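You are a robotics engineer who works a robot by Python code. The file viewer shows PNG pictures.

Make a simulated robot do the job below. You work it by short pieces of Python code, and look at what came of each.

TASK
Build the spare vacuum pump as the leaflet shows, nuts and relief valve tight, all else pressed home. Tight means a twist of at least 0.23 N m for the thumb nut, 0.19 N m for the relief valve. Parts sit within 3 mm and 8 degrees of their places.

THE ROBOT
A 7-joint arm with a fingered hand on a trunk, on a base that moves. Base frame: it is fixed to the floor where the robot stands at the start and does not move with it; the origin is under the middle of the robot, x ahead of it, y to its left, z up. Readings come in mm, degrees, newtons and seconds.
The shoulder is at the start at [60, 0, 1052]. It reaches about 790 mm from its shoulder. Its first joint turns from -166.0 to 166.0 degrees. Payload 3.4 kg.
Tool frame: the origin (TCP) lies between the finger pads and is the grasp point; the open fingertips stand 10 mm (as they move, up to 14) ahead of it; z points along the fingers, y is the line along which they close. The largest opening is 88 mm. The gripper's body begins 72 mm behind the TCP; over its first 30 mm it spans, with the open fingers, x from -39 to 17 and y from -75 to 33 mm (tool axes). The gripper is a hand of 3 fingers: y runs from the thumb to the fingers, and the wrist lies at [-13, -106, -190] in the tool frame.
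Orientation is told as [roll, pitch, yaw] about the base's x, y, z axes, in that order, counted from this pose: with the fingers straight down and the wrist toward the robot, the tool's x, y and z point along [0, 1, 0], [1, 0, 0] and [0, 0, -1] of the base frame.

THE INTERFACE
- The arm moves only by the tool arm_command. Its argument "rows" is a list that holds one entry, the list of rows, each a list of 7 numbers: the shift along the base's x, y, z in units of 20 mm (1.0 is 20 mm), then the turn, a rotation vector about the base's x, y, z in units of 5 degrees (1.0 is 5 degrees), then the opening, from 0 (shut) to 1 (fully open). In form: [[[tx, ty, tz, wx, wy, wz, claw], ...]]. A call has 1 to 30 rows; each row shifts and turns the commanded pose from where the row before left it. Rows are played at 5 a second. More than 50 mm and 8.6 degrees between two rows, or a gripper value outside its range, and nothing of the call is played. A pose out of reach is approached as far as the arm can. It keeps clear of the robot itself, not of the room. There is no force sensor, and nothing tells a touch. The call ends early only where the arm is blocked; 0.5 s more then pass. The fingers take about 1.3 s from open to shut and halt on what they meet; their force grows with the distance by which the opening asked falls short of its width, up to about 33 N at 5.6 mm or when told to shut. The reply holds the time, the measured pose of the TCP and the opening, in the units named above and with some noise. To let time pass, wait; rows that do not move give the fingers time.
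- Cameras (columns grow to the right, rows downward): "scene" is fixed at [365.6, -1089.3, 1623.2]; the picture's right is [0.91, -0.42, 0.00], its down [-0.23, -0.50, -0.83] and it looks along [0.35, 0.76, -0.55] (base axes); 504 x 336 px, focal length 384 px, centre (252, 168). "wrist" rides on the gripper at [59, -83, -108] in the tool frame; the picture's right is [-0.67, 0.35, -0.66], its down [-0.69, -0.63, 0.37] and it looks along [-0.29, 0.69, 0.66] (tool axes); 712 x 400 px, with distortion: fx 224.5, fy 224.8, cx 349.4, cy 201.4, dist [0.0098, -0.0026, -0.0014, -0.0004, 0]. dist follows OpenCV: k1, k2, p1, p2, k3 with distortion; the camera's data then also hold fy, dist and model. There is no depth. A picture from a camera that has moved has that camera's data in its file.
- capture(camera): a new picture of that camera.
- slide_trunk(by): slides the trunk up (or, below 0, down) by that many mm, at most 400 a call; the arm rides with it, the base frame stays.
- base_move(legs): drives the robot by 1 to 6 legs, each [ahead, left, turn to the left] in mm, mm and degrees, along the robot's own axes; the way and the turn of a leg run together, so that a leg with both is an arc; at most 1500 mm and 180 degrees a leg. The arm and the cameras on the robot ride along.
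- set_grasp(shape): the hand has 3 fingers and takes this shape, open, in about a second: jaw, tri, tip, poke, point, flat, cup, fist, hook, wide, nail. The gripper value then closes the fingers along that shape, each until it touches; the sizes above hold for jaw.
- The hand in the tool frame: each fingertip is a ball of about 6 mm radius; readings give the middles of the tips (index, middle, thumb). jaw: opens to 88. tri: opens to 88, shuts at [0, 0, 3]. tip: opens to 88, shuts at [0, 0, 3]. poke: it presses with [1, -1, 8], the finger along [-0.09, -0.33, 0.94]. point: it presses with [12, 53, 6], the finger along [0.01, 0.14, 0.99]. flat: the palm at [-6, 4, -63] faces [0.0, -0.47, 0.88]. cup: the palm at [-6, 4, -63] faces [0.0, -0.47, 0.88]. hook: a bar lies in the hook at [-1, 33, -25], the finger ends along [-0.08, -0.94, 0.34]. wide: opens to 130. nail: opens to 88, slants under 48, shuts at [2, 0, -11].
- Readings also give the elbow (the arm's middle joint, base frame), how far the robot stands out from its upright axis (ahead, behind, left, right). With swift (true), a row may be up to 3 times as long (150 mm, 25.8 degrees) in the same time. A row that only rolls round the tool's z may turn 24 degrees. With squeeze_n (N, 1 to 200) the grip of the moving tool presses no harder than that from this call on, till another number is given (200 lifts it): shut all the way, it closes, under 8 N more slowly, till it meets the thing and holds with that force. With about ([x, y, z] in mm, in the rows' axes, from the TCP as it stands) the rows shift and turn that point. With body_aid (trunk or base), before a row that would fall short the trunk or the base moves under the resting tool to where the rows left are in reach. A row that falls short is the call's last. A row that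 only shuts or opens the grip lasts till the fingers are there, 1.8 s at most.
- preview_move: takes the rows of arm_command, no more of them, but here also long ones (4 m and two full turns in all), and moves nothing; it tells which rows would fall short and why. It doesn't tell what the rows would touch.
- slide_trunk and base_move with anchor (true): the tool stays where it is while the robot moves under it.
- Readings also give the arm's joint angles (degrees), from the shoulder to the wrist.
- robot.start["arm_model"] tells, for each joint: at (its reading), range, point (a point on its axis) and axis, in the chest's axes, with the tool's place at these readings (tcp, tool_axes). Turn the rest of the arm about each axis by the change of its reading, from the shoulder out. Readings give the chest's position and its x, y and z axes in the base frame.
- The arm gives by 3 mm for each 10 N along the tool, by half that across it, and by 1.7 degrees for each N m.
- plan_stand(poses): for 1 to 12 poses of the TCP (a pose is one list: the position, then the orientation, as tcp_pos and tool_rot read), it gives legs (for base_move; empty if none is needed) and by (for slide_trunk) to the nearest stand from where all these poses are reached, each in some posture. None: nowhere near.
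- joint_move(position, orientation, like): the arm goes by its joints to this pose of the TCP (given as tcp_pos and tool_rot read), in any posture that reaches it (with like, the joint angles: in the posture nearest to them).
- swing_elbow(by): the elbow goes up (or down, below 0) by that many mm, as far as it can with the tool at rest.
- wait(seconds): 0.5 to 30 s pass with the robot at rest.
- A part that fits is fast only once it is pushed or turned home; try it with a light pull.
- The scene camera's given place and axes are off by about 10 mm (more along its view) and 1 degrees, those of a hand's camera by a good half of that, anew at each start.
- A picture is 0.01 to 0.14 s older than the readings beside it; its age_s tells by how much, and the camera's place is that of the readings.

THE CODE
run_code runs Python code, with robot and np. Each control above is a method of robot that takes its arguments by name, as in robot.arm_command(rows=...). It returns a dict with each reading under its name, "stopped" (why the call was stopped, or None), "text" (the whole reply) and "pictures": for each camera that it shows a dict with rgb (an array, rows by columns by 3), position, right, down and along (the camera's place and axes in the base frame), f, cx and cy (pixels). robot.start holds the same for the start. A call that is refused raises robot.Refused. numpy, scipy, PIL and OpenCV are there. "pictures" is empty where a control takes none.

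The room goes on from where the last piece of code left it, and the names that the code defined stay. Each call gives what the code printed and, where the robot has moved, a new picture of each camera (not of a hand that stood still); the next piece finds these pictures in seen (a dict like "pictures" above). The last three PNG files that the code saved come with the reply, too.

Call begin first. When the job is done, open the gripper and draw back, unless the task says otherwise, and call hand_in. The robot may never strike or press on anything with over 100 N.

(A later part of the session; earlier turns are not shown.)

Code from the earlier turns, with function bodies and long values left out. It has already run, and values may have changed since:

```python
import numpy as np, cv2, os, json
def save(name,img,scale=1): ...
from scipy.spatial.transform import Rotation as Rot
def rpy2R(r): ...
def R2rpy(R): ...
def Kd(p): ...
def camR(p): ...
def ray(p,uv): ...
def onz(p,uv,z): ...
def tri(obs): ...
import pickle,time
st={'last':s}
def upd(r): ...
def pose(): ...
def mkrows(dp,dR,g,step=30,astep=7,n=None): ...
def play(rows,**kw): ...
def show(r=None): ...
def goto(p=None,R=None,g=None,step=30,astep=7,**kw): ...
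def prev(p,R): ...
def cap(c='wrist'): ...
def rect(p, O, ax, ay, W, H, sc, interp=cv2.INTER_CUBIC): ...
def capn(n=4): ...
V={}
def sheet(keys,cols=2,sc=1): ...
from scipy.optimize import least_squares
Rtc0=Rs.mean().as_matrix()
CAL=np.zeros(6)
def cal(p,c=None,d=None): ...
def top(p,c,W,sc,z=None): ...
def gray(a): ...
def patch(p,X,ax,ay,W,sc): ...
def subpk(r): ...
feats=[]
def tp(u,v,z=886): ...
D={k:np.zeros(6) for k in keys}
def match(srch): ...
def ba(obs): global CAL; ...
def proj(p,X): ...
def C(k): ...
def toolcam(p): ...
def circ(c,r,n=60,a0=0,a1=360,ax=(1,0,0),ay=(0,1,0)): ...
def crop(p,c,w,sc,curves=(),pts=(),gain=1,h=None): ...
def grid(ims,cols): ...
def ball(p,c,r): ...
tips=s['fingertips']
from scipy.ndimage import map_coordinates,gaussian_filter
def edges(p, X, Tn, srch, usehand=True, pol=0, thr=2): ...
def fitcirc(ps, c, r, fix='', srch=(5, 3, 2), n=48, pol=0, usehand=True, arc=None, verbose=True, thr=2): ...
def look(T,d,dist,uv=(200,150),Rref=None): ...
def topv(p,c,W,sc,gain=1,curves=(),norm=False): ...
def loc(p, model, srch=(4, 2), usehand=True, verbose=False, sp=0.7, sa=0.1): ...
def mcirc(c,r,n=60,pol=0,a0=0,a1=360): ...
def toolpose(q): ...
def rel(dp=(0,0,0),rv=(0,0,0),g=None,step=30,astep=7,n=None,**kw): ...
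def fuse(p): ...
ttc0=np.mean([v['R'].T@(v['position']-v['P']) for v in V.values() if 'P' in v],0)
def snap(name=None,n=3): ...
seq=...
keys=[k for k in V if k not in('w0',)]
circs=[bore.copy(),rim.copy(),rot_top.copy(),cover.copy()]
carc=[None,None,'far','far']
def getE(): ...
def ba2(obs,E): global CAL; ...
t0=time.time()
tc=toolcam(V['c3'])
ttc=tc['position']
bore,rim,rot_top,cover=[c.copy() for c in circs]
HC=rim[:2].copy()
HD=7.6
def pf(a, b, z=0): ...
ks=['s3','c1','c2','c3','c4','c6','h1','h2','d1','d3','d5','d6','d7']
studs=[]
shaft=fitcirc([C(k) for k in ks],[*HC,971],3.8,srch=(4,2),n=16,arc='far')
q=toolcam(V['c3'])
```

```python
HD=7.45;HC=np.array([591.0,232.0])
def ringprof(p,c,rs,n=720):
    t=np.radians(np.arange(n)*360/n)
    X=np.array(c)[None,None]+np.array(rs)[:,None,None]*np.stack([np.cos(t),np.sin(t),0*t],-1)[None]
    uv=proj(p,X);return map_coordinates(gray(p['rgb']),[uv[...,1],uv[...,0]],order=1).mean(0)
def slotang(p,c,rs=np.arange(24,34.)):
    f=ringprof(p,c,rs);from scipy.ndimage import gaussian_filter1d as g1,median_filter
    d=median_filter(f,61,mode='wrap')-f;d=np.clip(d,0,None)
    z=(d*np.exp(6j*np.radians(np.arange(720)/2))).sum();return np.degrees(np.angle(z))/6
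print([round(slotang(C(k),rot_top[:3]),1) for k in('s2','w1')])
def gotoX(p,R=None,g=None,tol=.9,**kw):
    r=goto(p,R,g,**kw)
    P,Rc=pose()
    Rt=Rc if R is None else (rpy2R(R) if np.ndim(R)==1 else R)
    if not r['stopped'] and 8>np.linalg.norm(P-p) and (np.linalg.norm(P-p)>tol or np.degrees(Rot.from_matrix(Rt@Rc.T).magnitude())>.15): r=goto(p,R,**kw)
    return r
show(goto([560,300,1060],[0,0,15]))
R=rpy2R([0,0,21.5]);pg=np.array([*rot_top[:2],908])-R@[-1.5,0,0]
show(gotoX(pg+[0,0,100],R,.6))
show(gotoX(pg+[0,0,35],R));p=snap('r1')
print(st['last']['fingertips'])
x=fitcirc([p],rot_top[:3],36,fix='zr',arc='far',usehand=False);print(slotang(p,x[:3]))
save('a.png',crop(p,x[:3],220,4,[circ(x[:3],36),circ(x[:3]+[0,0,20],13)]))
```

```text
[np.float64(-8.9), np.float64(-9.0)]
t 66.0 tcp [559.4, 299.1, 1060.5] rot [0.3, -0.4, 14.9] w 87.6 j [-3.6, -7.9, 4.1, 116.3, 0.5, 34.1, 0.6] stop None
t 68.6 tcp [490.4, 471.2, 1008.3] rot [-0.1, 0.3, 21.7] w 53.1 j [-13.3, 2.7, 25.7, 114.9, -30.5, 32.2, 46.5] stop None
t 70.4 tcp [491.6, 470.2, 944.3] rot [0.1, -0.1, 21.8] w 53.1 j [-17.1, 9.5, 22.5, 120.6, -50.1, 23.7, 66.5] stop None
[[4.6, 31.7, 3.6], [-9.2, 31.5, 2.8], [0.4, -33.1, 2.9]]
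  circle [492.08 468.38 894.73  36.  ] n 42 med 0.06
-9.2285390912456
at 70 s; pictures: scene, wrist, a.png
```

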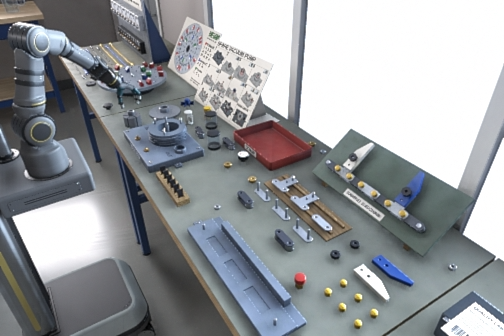

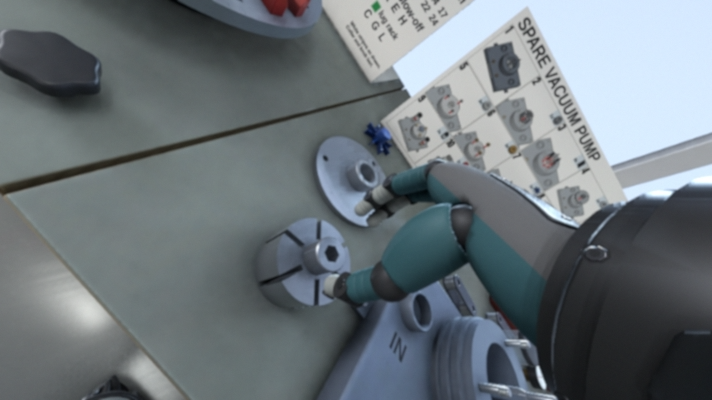

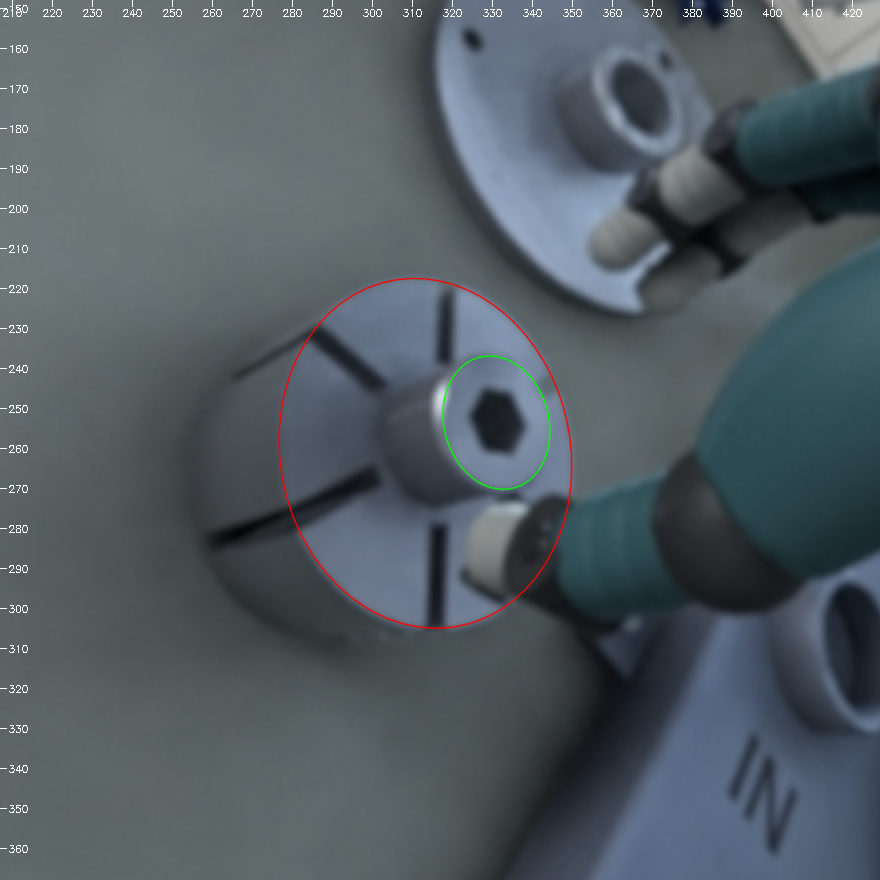

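```python
def grip(g,sq=None,hold=1):
    st['g']=g;kw={} if sq is None else {'squeeze_n':sq}
    r=play([[0,0,0,0,0,0,g]]*(1+hold),**kw);print('grip',r['grip_width'],r['fingertips'],r['tcp_pos']);return r
pg=np.array([492.5,468.3,908])-R@[-1.7,-0.7,0]
show(gotoX(pg,R,step=12))
grip(0,30)
p=snap('r2')
x=fitcirc([p],rot_top[:3],36,fix='zr',usehand=False,arc=(60,260));print(slotang(p,x[:3]))
save('a.png',crop(p,x[:3],220,4,[circ(x[:3],36),circ(x[:3]+[0,0,20],13)]))
```

```text
t 72.5 tcp [494.0, 469.8, 908.4] rot [0.0, 0.0, 21.6] w 53.1 j [-22.0, 14.5, 17.6, 122.0, -64.7, 20.5, 81.4] stop None
grip 15.2 [[4.0, 12.2, 3.6], [-9.8, 13.0, 2.5], [2.1, -15.5, 1.6]] [492.5, 471.0, 906.5]
  circle [492.12 468.43 894.73  36.  ] n 41 med 0.14
-8.64127973666282
at 75 s; pictures: scene, wrist, a.png
```

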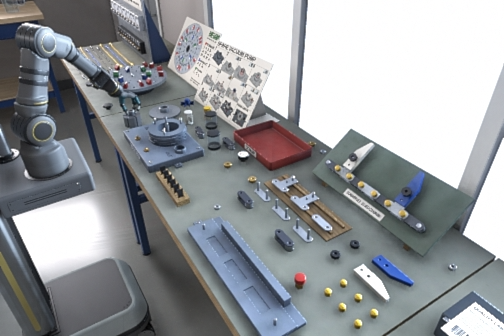

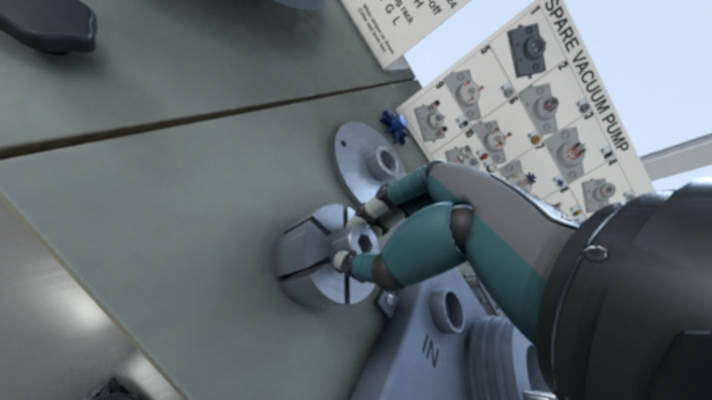

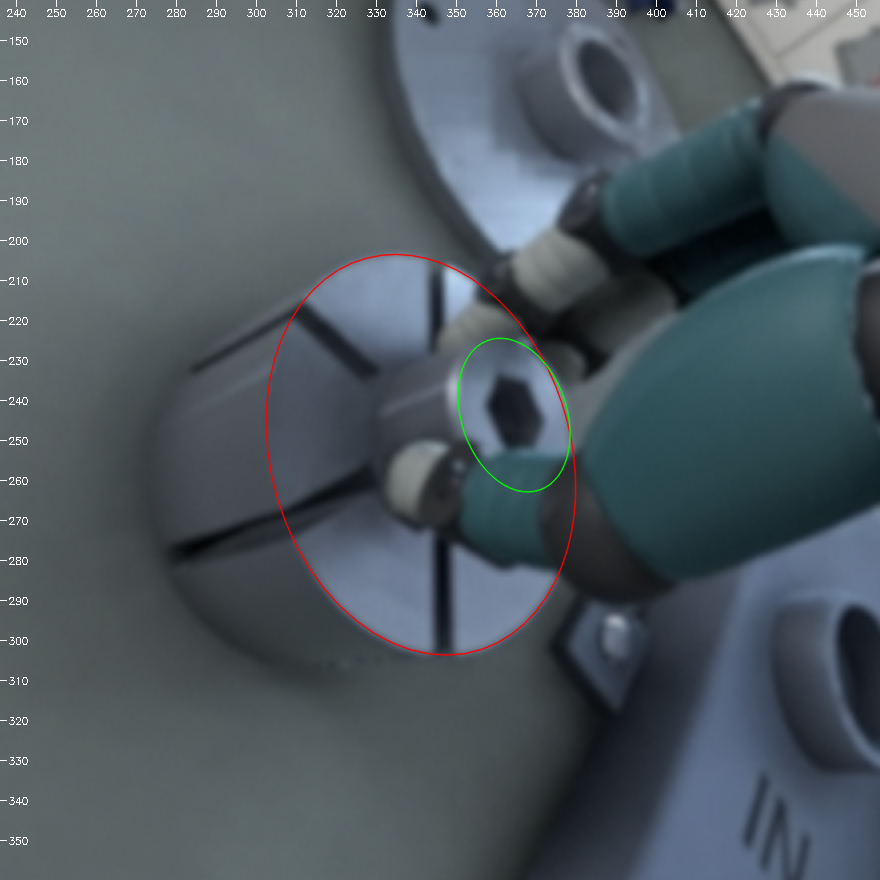

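```python
def mline(a,b,n=10,nrm=(0,0,1),pol=0):
    a=np.array(a,float);b=np.array(b,float);T=(b-a)/np.linalg.norm(b-a);U=np.cross(T,nrm);U/=np.linalg.norm(U)
    return (a+np.linspace(0,1,n)[:,None]*(b-a),np.tile(U,(n,1)),np.tile(T,(n,1)),pol)
def fitobj(p,model,c,Ro,mask=False,srch=(4,2),sp=(3,3,3),sa=(3,3,3),verbose=True,thr=2.5):
    # model in object frame, pose (c,Ro) in the frame of picture p
    d=np.zeros(6);c=np.array(c,float)
    def T(d):return c+d[:3],Rot.from_rotvec(d[3:],degrees=True).as_matrix()@Ro
    for sr in srch:
        cc,RR=T(d);E=[]
        for X,U,Tt,pol in model:
            e,n,ok,b=edges(p,cc+X@RR.T,(U@RR.T,Tt@RR.T),sr,mask,pol,thr);E.append((X[ok],e[ok],n[ok]))
        X,e,n=[np.concatenate(a) for a in zip(*E)]
        def rr(d):
            cc,RR=T(d);return ((proj(p,cc+X@RR.T)-e)*n).sum(1)
        def res(d):
            r=rr(d);return np.r_[np.sign(r)*np.sqrt(np.log1p((r/.35)**2))*.8,d/np.r_[sp,sa]]
        o=least_squares(res,d);d=o.x
    r=rr(d)
    if verbose:print('  obj d',d,'n',len(r),'inl',int((abs(r)<.5).sum()),'med',round(float(np.median(abs(r))),2))
    return T(d)
def mcurves(model,c,Ro):return [c+m[0]@Ro.T for m in model]
def Rz(a):return Rot.from_euler('z',a,degrees=True).as_matrix()
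def slot_model(angs,w=3.8,r0=17,r1=34):
    m=[]
    for a in angs:
        A=Rz(a);m+=[mline(A@[r0,-w/2,0],A@[r1,-w/2,0],8,pol=1),mline(A@[r1,w/2,0],A@[r0,w/2,0],8,pol=1)]
    return m
# rotor frame: origin centre of top face, x along a slot
rotM=[mcirc([0,0,0],36,50,0,35,262),mcirc([0,0,-40],36,24,0,100,230),mcirc([0,0,20],13,16,0,30,170)]+slot_model([60,120,180,240],r0=20)
p2=cal(V['r2']);c0,Ro=fitobj(p2,rotM,[492.1,468.4,894.7],Rz(-9),sp=(2,2,.5),sa=(.2,.2,3))
P,Rr=toolpose(p2);ch=Rr.T@(c0-P);Rh=Rr.T@Ro;print('in hand',ch)
rel([0,0,20],step=7);show(rel([0,0,80],step=20))
p=snap('r3');P,Rr=toolpose(p)
c1,R1=fitobj(p,rotM,P+Rr@ch,Rr@Rh);print(Rr.T@(c1-P),Rot.from_matrix(R1).as_euler('xyz',degrees=True))
save('a.png',grid([crop(p2,c0,160,4.5,mcurves(rotM,c0,Ro)),crop(p,c1,160,4.5,mcurves(rotM,c1,R1))],2))
```

```text
obj d [-0.    0.11 -0.18 -0.2   0.08 -0.21] n 121 inl 93 med 0.2
in hand [-2.36 -1.17 11.82]
t 78.1 tcp [493.9, 470.9, 1009.3] rot [0.1, 0.0, 21.6] w 12.7 j [-13.4, 2.5, 25.5, 115.0, -30.5, 31.9, 46.5] stop None
  obj d [ 0.47 -1.68 -2.39  4.85  3.43  1.71] n 84 inl 46 med 0.43
[-4.1  -1.35 14.2 ] [ 4.17  4.18 -7.35]
at 78 s; pictures: scene, wrist, a.png
```

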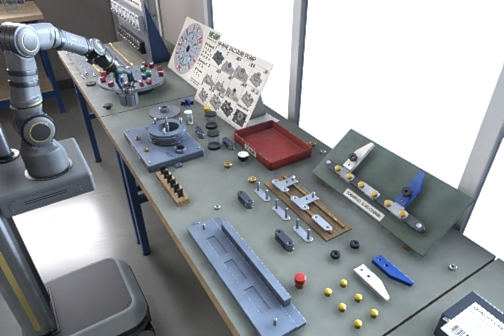

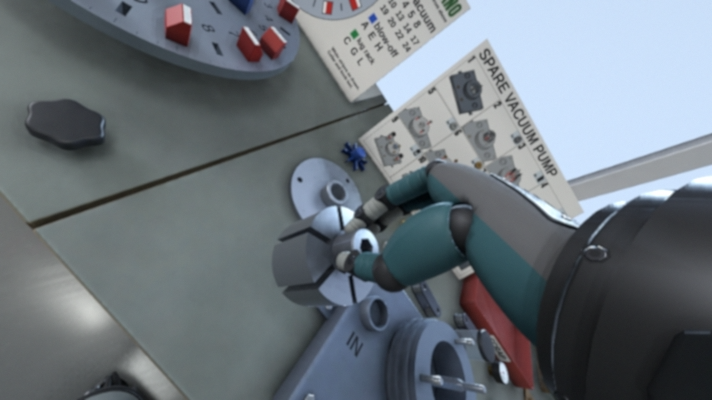

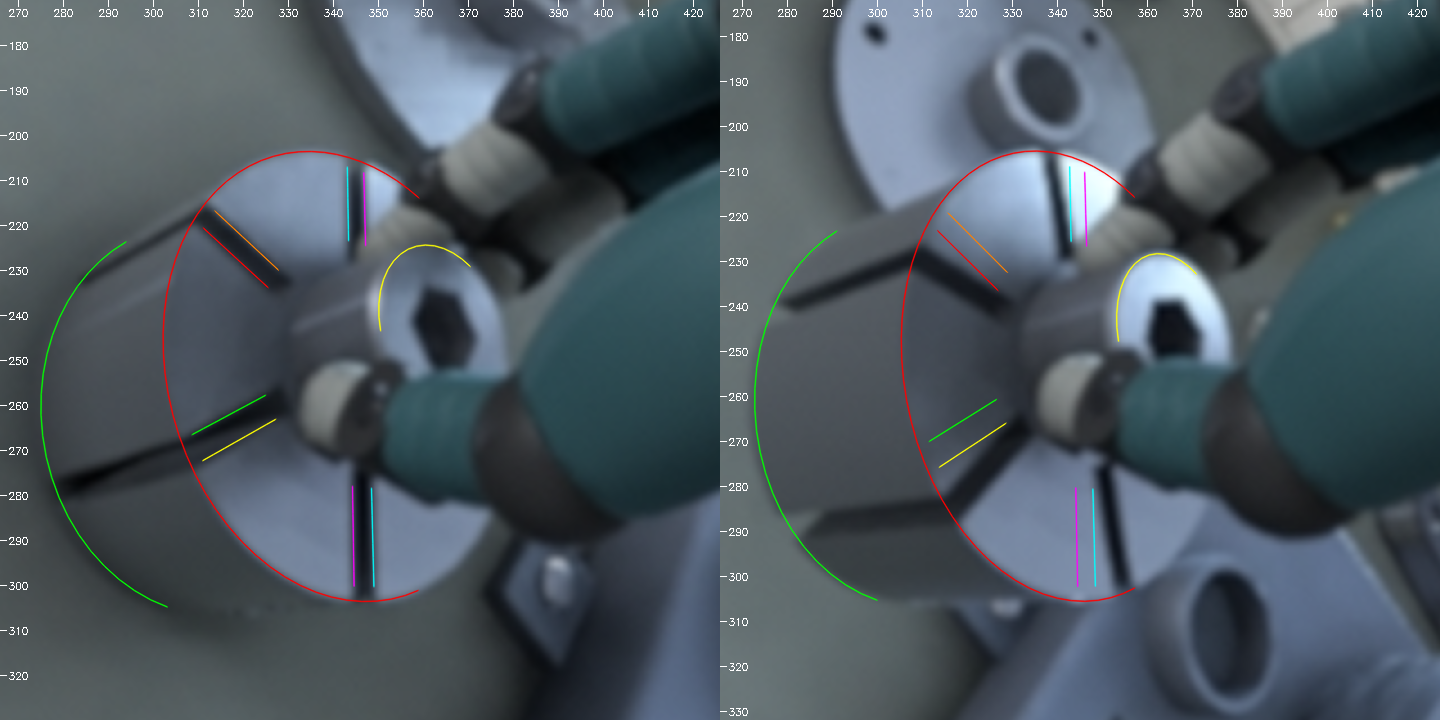

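```python
print(st['last']['fingertips'])
rotM=[mcirc([0,0,0],36,50,0,25,252),mcirc([0,0,-40],36,24,0,90,220),mcirc([0,0,20],13,16,0,20,170)]+slot_model([60,120,180,240],r0=20)
c1,R1=fitobj(p,rotM,c1,R1@Rz(13),sp=(5,5,5),sa=(6,6,6));print(Rr.T@(c1-P),Rot.from_matrix(R1).as_euler('xyz',degrees=True))
upd(robot.wait(seconds=2));print(st['last']['fingertips'],st['last']['grip_width'])
pb=snap('r4')
c2,R2=fitobj(pb,rotM,c1,R1,sp=(5,5,5),sa=(6,6,6));print(Rr.T@(c2-P),Rot.from_matrix(R2).as_euler('xyz',degrees=True))
save('a.png',grid([crop(p,c1,160,4.5,mcurves(rotM,c1,R1)),crop(pb,c2,160,4.5,mcurves(rotM,c2,R2)+[ball(pb,P+Rr@t,6) for t in np.array(st['last']['fingertips'])])],2))
```

```text
[[5.4, 8.9, 3.6], [-7.7, 15.2, 4.1], [-0.3, -15.0, 1.6]]
  obj d [ 0.15 -0.19  0.52 -0.17 -0.93 -0.62] n 132 inl 100 med 0.17
[-4.33 -1.28 13.68] [4.75 2.23 5.  ]
[[5.4, 8.9, 3.6], [-4.3, 13.6, 3.2], [2.8, -16.7, 2.0]] 13.0
  obj d [-1.38  1.32 -0.97  3.44  0.41 -1.34] n 127 inl 101 med 0.17
[-2.6  -2.08 14.65] [8.22 2.38 3.8 ]
at 80 s; pictures: scene, wrist, a.png
```

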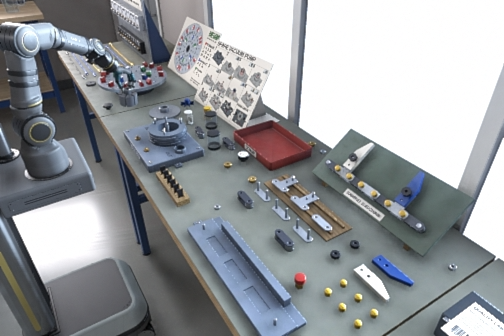

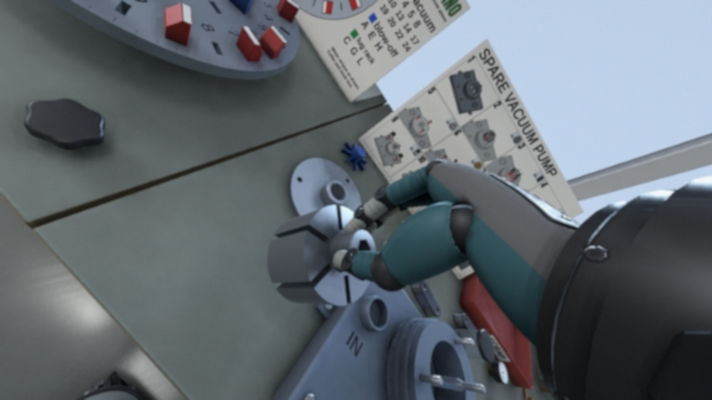

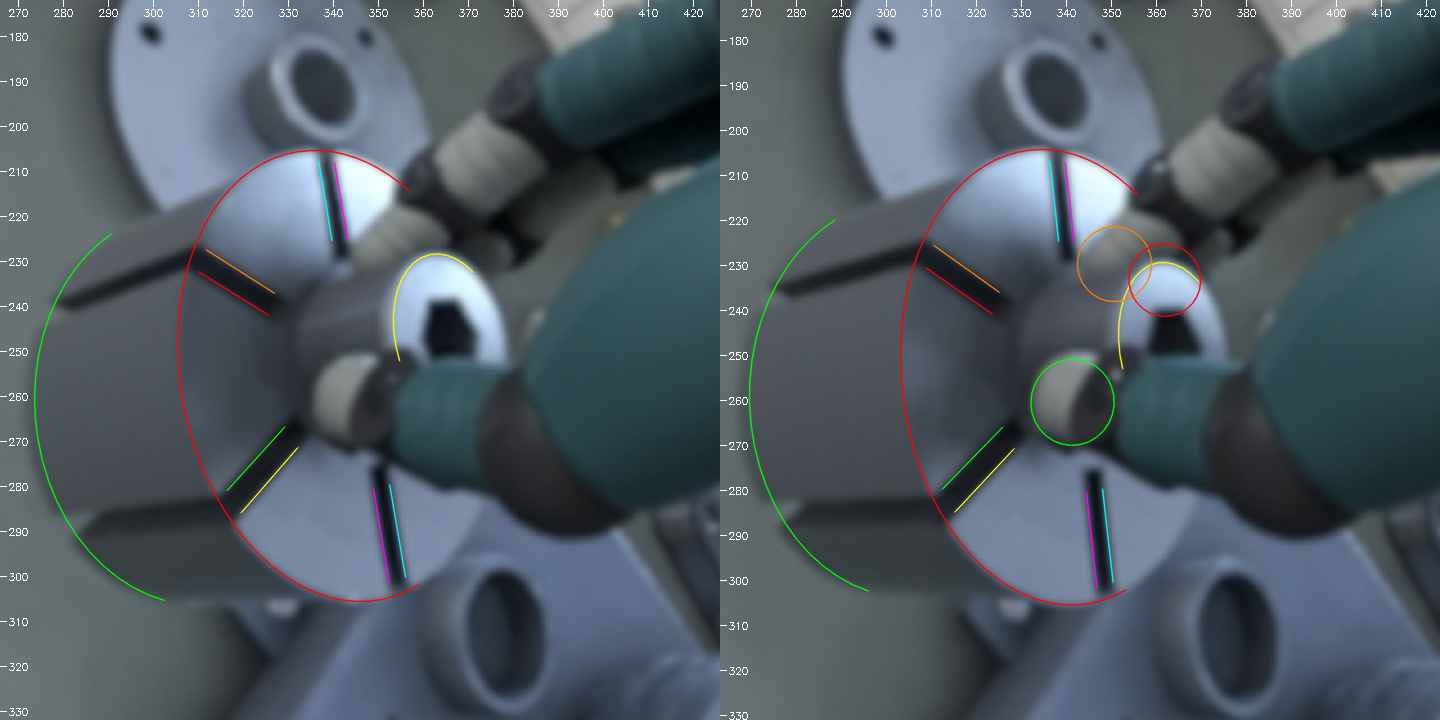

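```python
rel([0,0,-85],step=25);rel([0,0,-14],step=4);show()
grip(.55);p=snap('r5')
x=fitcirc([p],[493,469,894.7],36,fix='zr',usehand=False,arc=(40,250),srch=(8,4,2));a=slotang(p,x[:3],np.arange(28,34.));print(a)
save('a.png',crop(p,x[:3],180,4,[circ(x[:3],36),circ(x[:3]+[0,0,20],13)]))
```

```text
t 83.1 tcp [496.1, 471.5, 923.0] rot [0.7, -1.0, 21.6] w 0.0 j [-20.9, 12.8, 18.4, 121.4, -61.0, 20.6, 77.6] stop None
grip 50.1 [[5.3, 29.8, 2.9], [-8.3, 30.1, 2.7], [-0.1, -31.4, 3.1]] [493.5, 469.1, 909.6]
  circle [494.68 465.76 894.7   36.  ] n 25 med 0.7
-1.3358655362965024
at 85 s; pictures: scene, wrist, a.png
```

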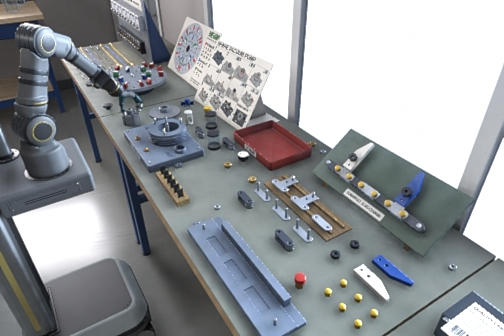

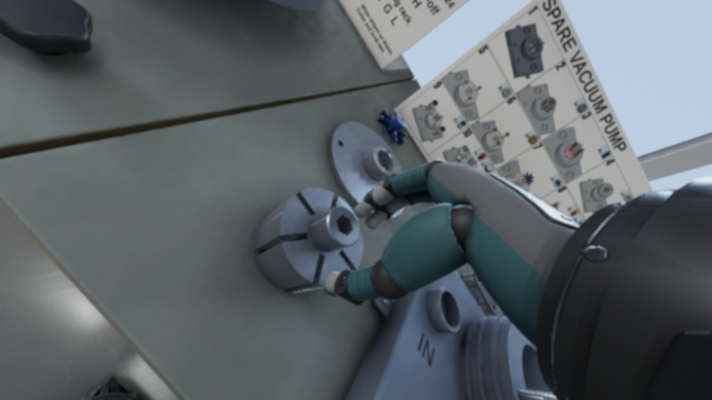

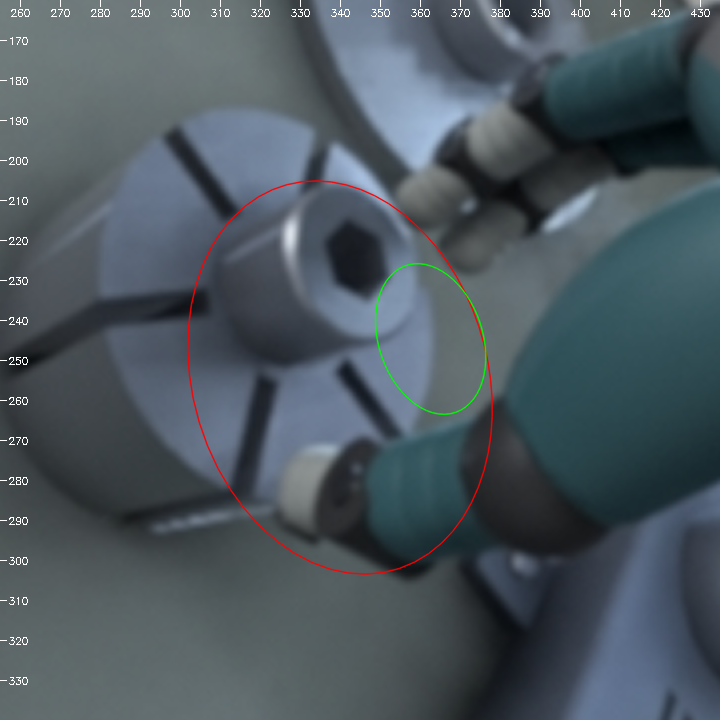

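```python
rel([0,0,40],step=15);grip(1,hold=0);p=snap('r6')
c=onz(cal(V['r5']),(344,224),914.7);print(c)
x=fitcirc([p],[c[0],c[1],894.7],36,fix='zr',usehand=True,arc='far',srch=(6,4,2));a=slotang(p,x[:3],np.arange(28,34.));print(a)
save('a.png',crop(p,x[:3],180,4,[circ(x[:3],36),circ(x[:3]+[0,0,20],13)]+mcurves(slot_model(range(0,360,60)),x[:3],Rz(a))))
rc=x[:3].copy();ra=a
```

```text
grip 87.3 [[4.8, 48.6, 2.8], [-9.0, 49.0, 3.4], [-0.6, -49.6, 0.7]] [493.5, 467.5, 949.5]
[488.47 484.74 914.7 ]
  circle [489.69 483.3  894.7   36.  ] n 45 med 0.07
-22.241021235784526
at 87 s; pictures: scene, wrist, a.png
```

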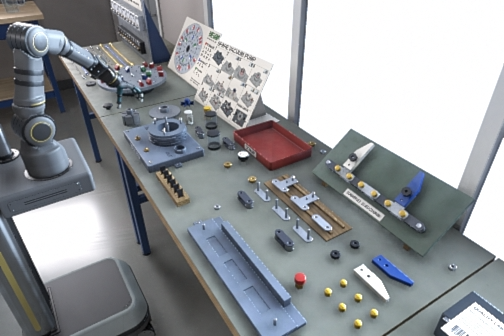

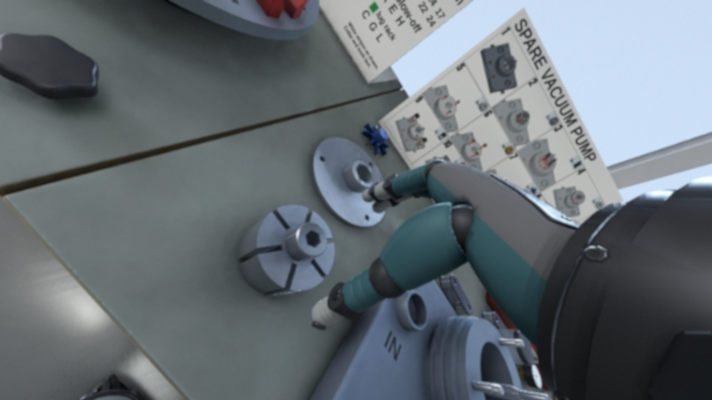

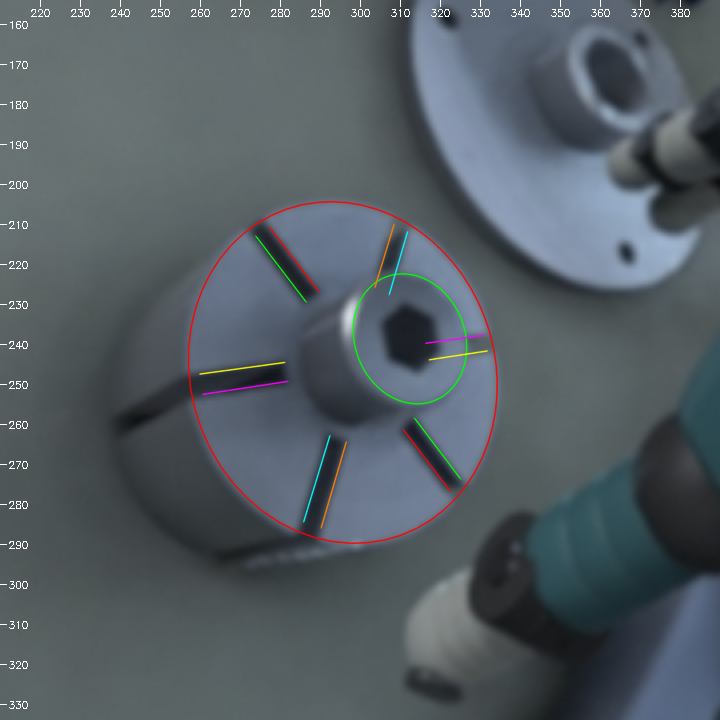

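```python
R=rpy2R([0,0,37.8]);pg=np.array([*rc[:2],889])-R@[-1,-0.5,0]
show(gotoX(pg+[0,0,45],R));show(gotoX(pg,R,step=10))
grip(0,14);p=snap('r7')
hm=np.zeros((400,712),np.uint8)
rotM=[mcirc([0,0,0],36,60,0,0,360),mcirc([0,0,-40],36,24,0,150,250),mcirc([0,0,20],13,16,0,0,360)]+slot_model([120,180,240,300],r0=20)
c0,Ro=fitobj(p,rotM,rc,Rz(ra),mask=True,sp=(2,2,.5),sa=(.3,.3,3));P,Rr=toolpose(p);ch=Rr.T@(c0-P);Rh=Rr.T@Ro;print('in hand',ch)
ims=[crop(p,c0,170,4,mcurves(rotM,c0,Ro))]
rel([0,0,8],step=4)
for i in range(3):
    r=upd(robot.wait(seconds=1.5));p=snap();P,Rr=toolpose(p)
    c1,R1=fitobj(p,rotM,P+Rr@ch,Rr@Rh,mask=True);print(Rr.T@(c1-P),Rot.from_matrix(R1).as_euler('xyz',degrees=True),r['fingertips'],r['grip_width'])
ims.append(crop(p,c1,170,4,mcurves(rotM,c1,R1)));save('a.png',grid(ims,2))
```

```text
t 88.8 tcp [487.3, 485.3, 934.7] rot [0.0, 0.2, 38.2] w 87.3 j [-7.8, 12.4, 29.7, 120.0, -36.3, 15.1, 37.1] stop None
t 91.7 tcp [490.1, 484.2, 888.7] rot [0.2, -0.1, 38.1] w 87.4 j [-22.5, 17.7, 13.8, 121.8, -60.4, 7.6, 62.4] stop None
grip 70.9 [[4.6, 37.5, 3.2], [-8.1, 38.1, 3.7], [-0.1, -41.3, 4.1]] [490.3, 483.9, 889.0]
  obj d [ 0.02  0.39 -0.23  0.15 -0.14 -0.24] n 60 inl 41 med 0.31
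in hand [ 0.28 -0.5  -5.43]
  obj d [-1.04 -0.81 -1.59 -1.61  2.67  0.13] n 60 inl 44 med 0.26
[ 0.27 -1.81 -3.85] [ -2.44   1.87 -22.4 ] [[4.6, 37.9, 3.8], [-8.8, 36.7, 4.1], [-0.6, -40.6, 3.3]] 70.3
  obj d [ 0.39 -1.27 -5.79  0.76 -0.89  0.53] n 46 inl 28 med 0.28
[-0.99 -0.97  0.35] [  1.09  -0.54 -21.92] [[4.6, 37.9, 3.8], [-8.8, 36.7, 4.1], [0.3, -41.0, 3.5]] 73.5
  obj d [ 0.71 -1.   -6.34  0.85 -0.68  0.74] n 60 inl 43 med 0.24
[-0.97 -0.55  0.91] [  1.02  -0.27 -21.7 ] [[4.6, 37.9, 3.8], [-8.5, 38.3, 3.0], [0.3, -41.0, 3.5]] 73.6
at 100 s; pictures: scene, wrist, a.png
```

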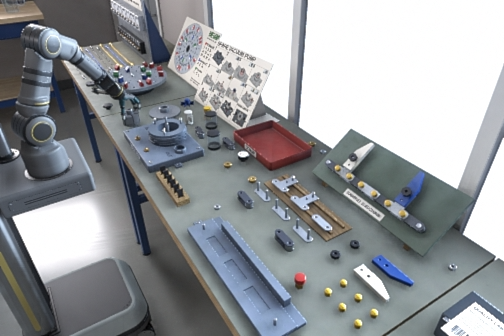

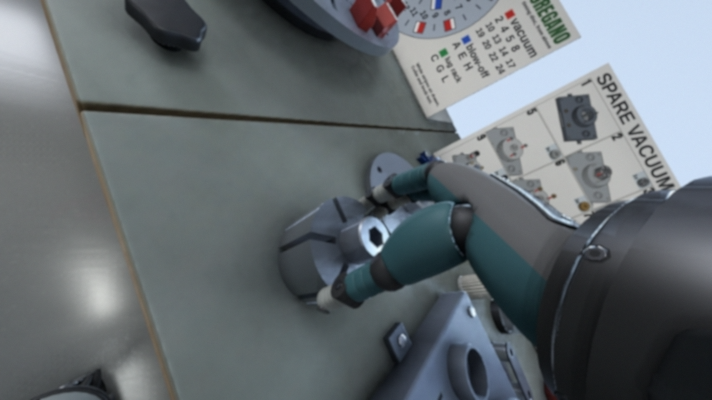

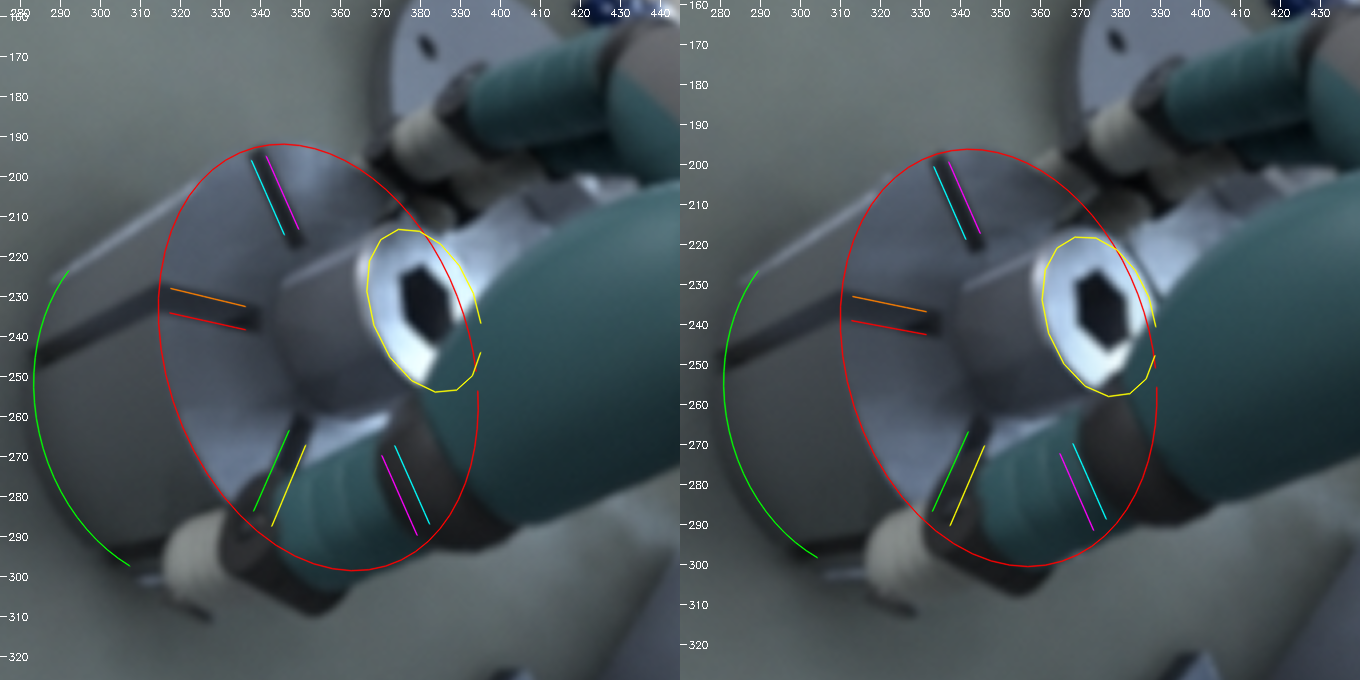

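```python
rel([0,0,-2]);grip(1,hold=0);rel([0,0,90],step=20)
ims=[]
for sh in['jaw','tri','tip','nail']:
    r=upd(robot.set_grasp(shape=sh))
    for g in(.6,.3,0):
        r=grip(g,10,hold=0);p=snap(n=2);P,Rr=toolpose(p)
        im=crop(p,(385,245),170,2.6,[ball(p,P+Rr@t,6) for t in np.array(r['fingertips'])],h=130);cv2.putText(im,'%s %.1f'%(sh,g),(30,320),0,.7,(255,255,255),2);ims.append(im)
save('a.png',grid(ims,3))
```

```text
grip 81.2 [[4.7, 46.8, 3.1], [-8.8, 50.3, 3.6], [-0.3, -49.3, 0.7]] [488.7, 484.2, 894.2]
grip 52.4 [[4.4, 31.5, 3.4], [-8.5, 32.7, 2.6], [0.0, -32.8, 3.1]] [487.8, 484.7, 983.5]
grip 26.5 [[5.0, 17.4, 2.7], [-9.1, 19.7, 2.5], [0.4, -18.0, 1.9]] [487.9, 484.7, 983.6]
grip 0.0 [[5.9, 1.7, 2.5], [-10.1, 2.5, 3.6], [-0.6, -2.0, 2.0]] [487.9, 484.7, 983.6]
grip 53.6 [[6.9, 33.1, 3.9], [-7.4, 33.3, 3.2], [0.2, -32.2, 2.8]] [487.9, 484.7, 983.6]
grip 26.6 [[6.6, 18.6, 2.8], [-6.5, 19.2, 3.7], [0.2, -19.5, 1.4]] [487.9, 484.7, 983.6]
grip 0.0 [[7.4, 2.9, 2.7], [-8.2, 0.5, 3.0], [-0.5, -2.3, 2.4]] [487.9, 484.7, 983.6]
grip 49.1 [[0.0, 30.8, 4.3], [-8.2, -2.6, -40.3], [-0.2, -29.9, 2.7]] [487.9, 484.7, 983.6]
grip 25.6 [[-0.4, 18.3, 2.9], [-8.0, -2.9, -38.9], [0.3, -19.1, 2.1]] [487.9, 484.7, 983.6]
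grip 0.0 [[1.3, 3.3, 2.6], [-8.4, -2.8, -40.7], [0.1, -5.5, 2.6]] [487.9, 484.7, 983.6]
grip 52.9 [[1.0, 28.8, -8.0], [-7.6, -2.7, -41.8], [0.4, -29.4, -8.6]] [487.9, 484.7, 983.6]
grip 26.7 [[1.3, 19.3, -11.3], [-8.5, -3.0, -39.5], [1.2, -20.1, -11.8]] [487.9, 484.7, 983.6]
grip 0.1 [[2.9, 2.1, -11.4], [-7.3, -2.7, -40.6], [1.5, -5.7, -12.2]] [487.9, 484.7, 983.6]
at 127 s; pictures: scene, wrist, a.png
```

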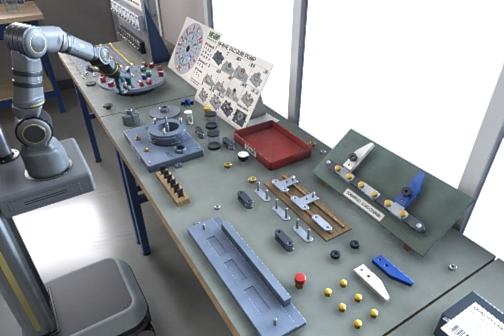

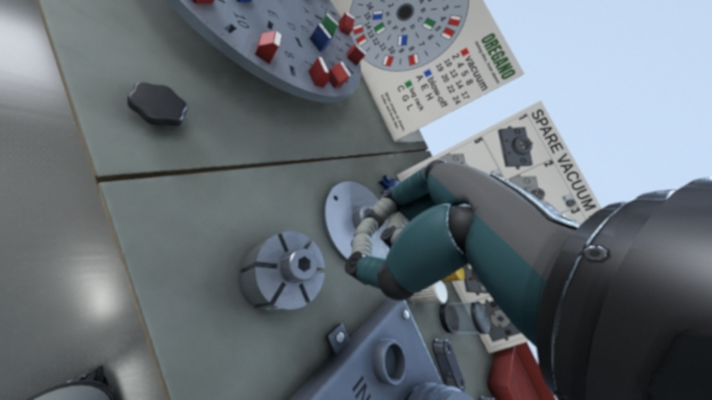

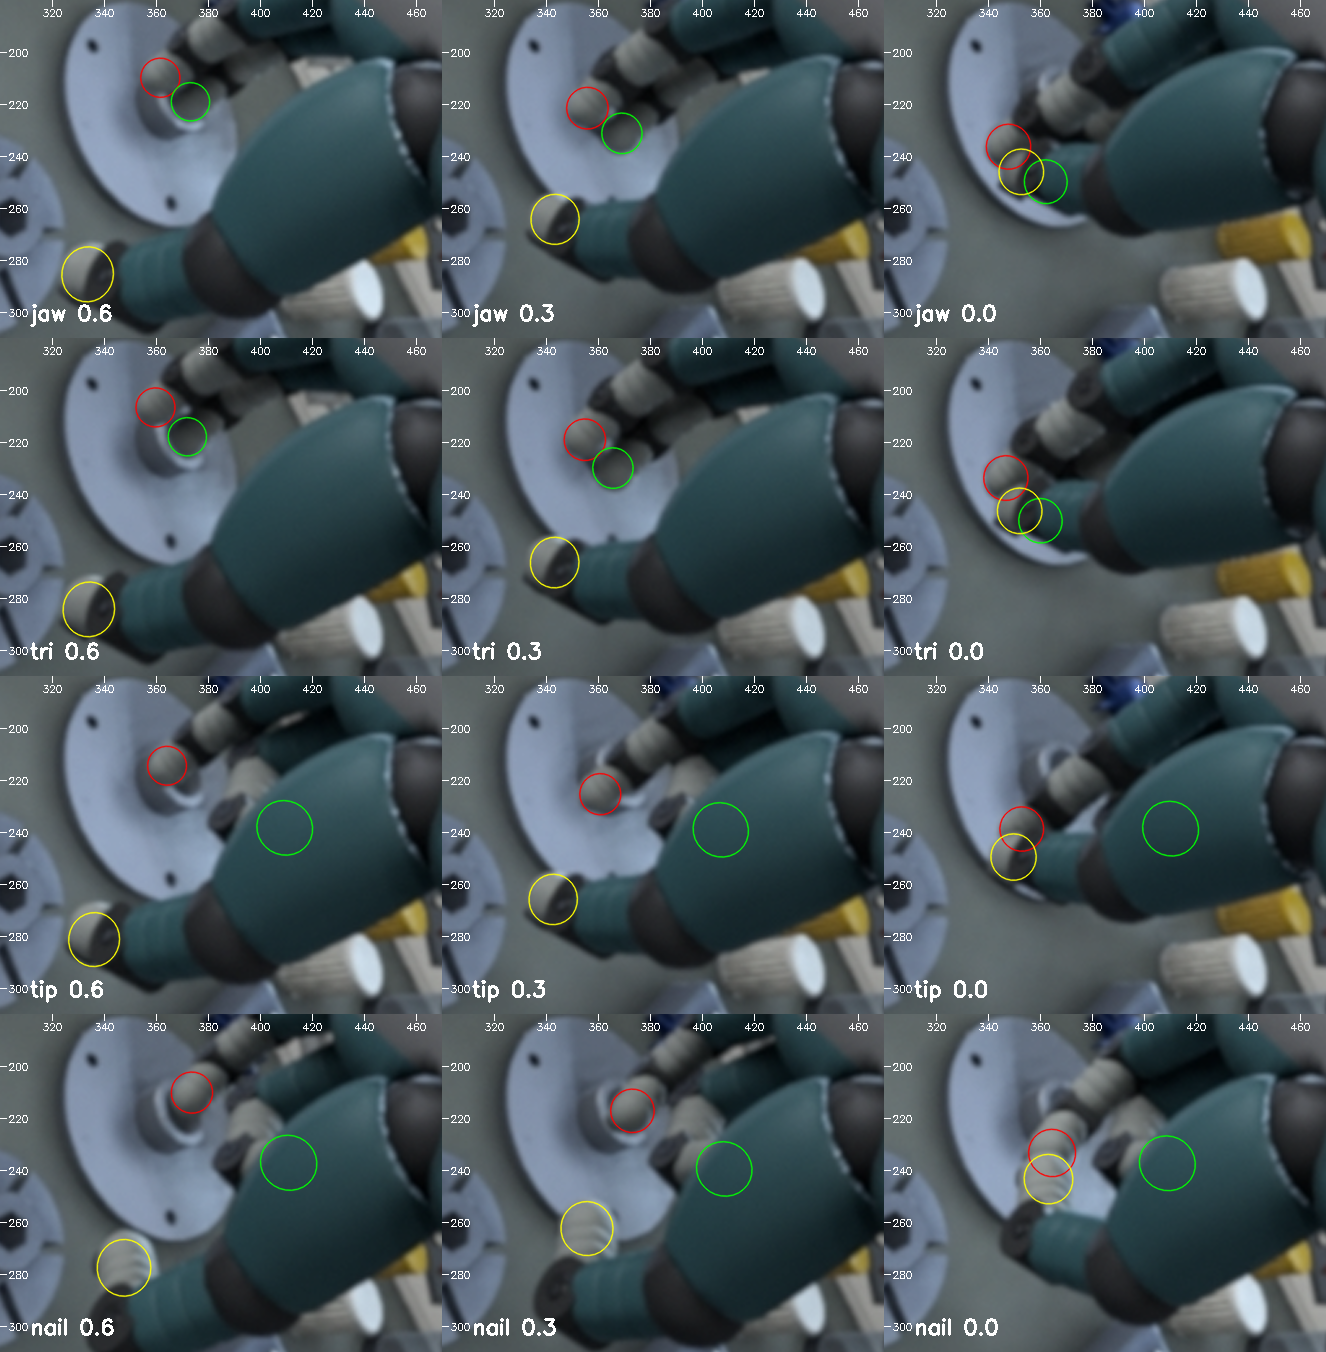

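```python
def shape(sh,g=None):
    r=upd(robot.set_grasp(shape=sh));st['g']=1.0
    if g is not None:grip(g,hold=0)
def findrotor(c):
    p=snap();x=fitcirc([p],[c[0],c[1],894.7],36,fix='zr',usehand=True,arc='far',srch=(8,4,2));a=slotang(p,x[:3],np.arange(28,34.));print('rotor',x,a);return x[:3],a
shape('tri');rc,ra=findrotor(rc);grip(.5,hold=0)
def hmask(p):
    # hand mask by colour (teal / near fingertips)
    m=np.zeros((400,712),np.uint8);q=toolcam(p)
    cv2.fillPoly(m,[np.array([(380,290),(372,255),(392,222),(375,215),(385,172),(430,152),(500,168),(575,212),(712,165),(712,400),(535,400),(528,340),(470,275),(400,305)])],1)
    for t,b in zip(p['tips'],[(400,185),(415,195),(392,275)]):
        uv=proj(q,np.array(t));cv2.line(m,tuple(int(v) for v in uv),b,1,22 if b[1]<250 else 26)
        if b[1]>250:cv2.line(m,(int(uv[0])+10,int(uv[1])+4),b,1,34)
    return m
def rotModel(rel):
    # rel: heading of the camera as seen from the rotor, in the rotor frame
    return [mcirc([0,0,0],36,60,0,rel-130,rel+130),mcirc([0,0,-40],36,24,0,rel-60,rel+60),mcirc([0,0,20],13,16,0,rel+90,rel+270)]+slot_model([a for a in range(0,360,60) if abs((a-rel+180)%360-180)<125],r0=21)
def testgrip(z,sq,yaw=8,lift=10,n=3,off=(-0.5,0,0)):
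    global ch,Rh,rotM
    R=rpy2R([0,0,yaw]);pg=np.array([*rc[:2],z])-R@np.array(off)
    gotoX(pg+[0,0,35],R);show(gotoX(pg,R,step=10))
    grip(0,sq);p=snap();v=p['position']-rc;rotM=rotModel(np.degrees(np.arctan2(v[1],v[0]))-ra)
    c0,Ro=fitobj(p,rotM,rc,Rz(ra),mask=hmask(p),sp=(2,2,.5),sa=(.3,.3,3));P,Rr=toolpose(p);ch=Rr.T@(c0-P);Rh=Rr.T@Ro;print('in hand',ch)
    ims=[crop(p,c0,170,4,mcurves(rotM,c0,Ro))]
    rel([0,0,lift],step=5)
    for i in range(n):
        r=upd(robot.wait(seconds=1.));p=snap();P,Rr=toolpose(p)
        c1,R1=fitobj(p,rotM,P+Rr@ch,Rr@Rh,mask=hmask(p),verbose=False);ch=Rr.T@(c1-P);Rh=Rr.T@R1;print(r['time'],ch,Rot.from_matrix(R1).as_euler('xyz',degrees=True),r['fingertips'],r['grip_width'],r['tcp_pos'])
    ims.append(crop(p,c1,170,4,mcurves(rotM,c1,R1)));save('a.png',grid(ims,2))
testgrip(906,10)
```

```text
circle [487.29 482.37 894.7   36.  ] n 37 med 0.05
rotor [487.29 482.37 894.7   36.  ] -21.80462768876926
grip 44.4 [[6.6, 28.8, 2.7], [-8.5, 27.6, 2.8], [0.4, -27.9, 2.2]] [487.9, 484.7, 983.6]
t 133.6 tcp [488.3, 482.7, 905.2] rot [0.0, 0.1, 7.9] w 44.4 j [-19.8, 19.4, 26.8, 117.2, -67.7, 35.8, 97.5] stop None
grip 20.5 [[6.8, 13.5, 2.7], [-8.0, 14.8, 2.8], [1.0, -18.8, 1.9]] [488.0, 482.6, 905.1]
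  obj d [ 0.87 -0.43  0.41 -0.11  0.14 -0.29] n 112 inl 92 med 0.19
in hand [-0.75  0.04  9.8 ]
137.5 [ 0.9  -2.4   5.73] [ -0.65  -1.09 -20.16] [[7.7, 12.6, 3.1], [-7.0, 14.9, 3.5], [0.5, -16.9, 2.9]] 17.2 [489.2, 483.6, 912.6]
138.5 [ 1.19 -2.43  5.28] [ -0.75  -0.37 -19.92] [[7.7, 12.6, 3.1], [-7.0, 14.9, 3.5], [0.5, -16.9, 2.9]] 17.5 [489.1, 483.6, 912.6]
139.5 [ 0.94 -2.26  4.97] [ -0.98   0.1  -18.51] [[8.5, 11.8, 3.4], [-7.0, 14.9, 3.5], [0.5, -16.9, 2.9]] 16.9 [489.1, 483.5, 912.7]
at 140 s; pictures: scene, wrist, a.png
```

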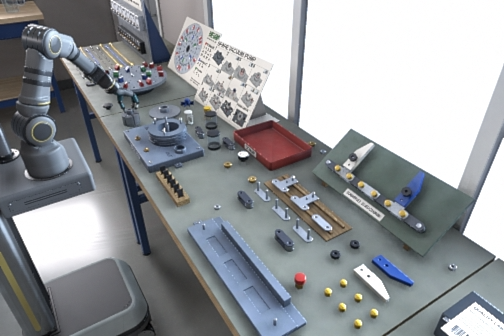

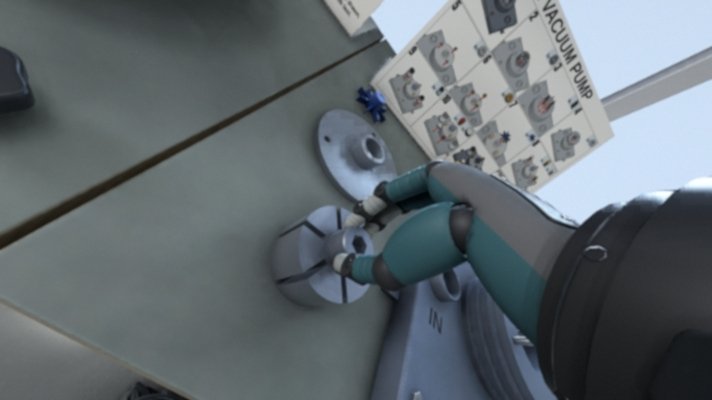

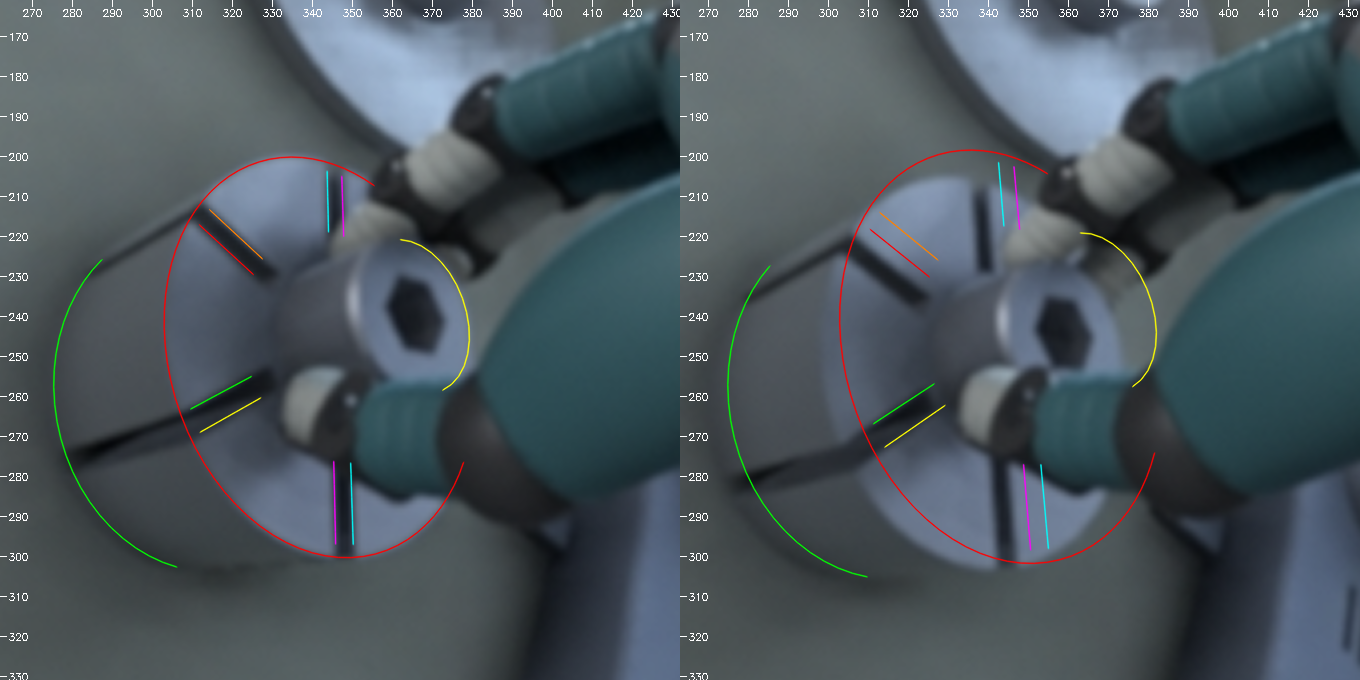

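```python
rel([0,0,-5]);grip(.6,hold=0);rel([0,0,60],step=20);grip(1,hold=0)
rc,ra=findrotor(rc)
testgrip(884,200,yaw=ra+60,lift=12,n=4,off=(0,0,0))
```

```text
grip 51.2 [[8.1, 31.7, 2.8], [-7.0, 32.0, 3.9], [-0.4, -33.3, 3.5]] [488.3, 483.4, 909.4]
grip 86.0 [[7.2, 50.0, 2.5], [-6.5, 49.7, 3.3], [-0.4, -50.3, 1.3]] [486.7, 484.7, 971.2]
  circle [488.8 481.2 894.7  36. ] n 31 med 0.07
rotor [488.8 481.2 894.7  36. ] -17.815269058248976
t 148.4 tcp [489.0, 480.0, 884.0] rot [0.2, -0.1, 42.0] w 86.0 j [-16.9, 18.6, 18.1, 122.3, -58.0, 5.1, 54.5] stop None
grip 70.0 [[7.0, 36.9, 4.1], [-8.3, 36.7, 3.5], [-0.2, -39.3, 3.1]] [488.9, 479.9, 883.8]
  obj d [-1.06 -0.79  0.23 -0.03  0.27 -0.3 ] n 67 inl 46 med 0.26
in hand [  1.07  -0.83 -11.37]
152.2 [  1.56  -2.8  -11.68] [ -1.93   0.96 -18.05] [[7.0, 36.9, 4.1], [-8.3, 36.7, 3.5], [-1.0, -39.6, 3.3]] 69.1 [490.7, 481.9, 896.5]
153.2 [  1.53  -2.79 -11.65] [ -1.84   0.98 -17.98] [[7.0, 36.9, 4.1], [-8.3, 36.7, 3.5], [-1.0, -39.6, 3.3]] 69.1 [490.7, 481.9, 896.5]
154.2 [  1.51  -3.19 -11.66] [ -2.02   1.09 -18.  ] [[6.9, 35.3, 4.1], [-7.6, 35.7, 3.1], [-1.4, -40.4, 2.9]] 68.4 [490.7, 481.9, 896.5]
155.2 [  1.95  -3.26 -11.83] [ -1.96   1.29 -18.54] [[6.9, 35.3, 4.1], [-7.6, 35.7, 3.1], [-1.1, -39.9, 3.2]] 68.3 [490.7, 481.9, 896.5]
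at 155 s; pictures: scene, wrist, a.png
```

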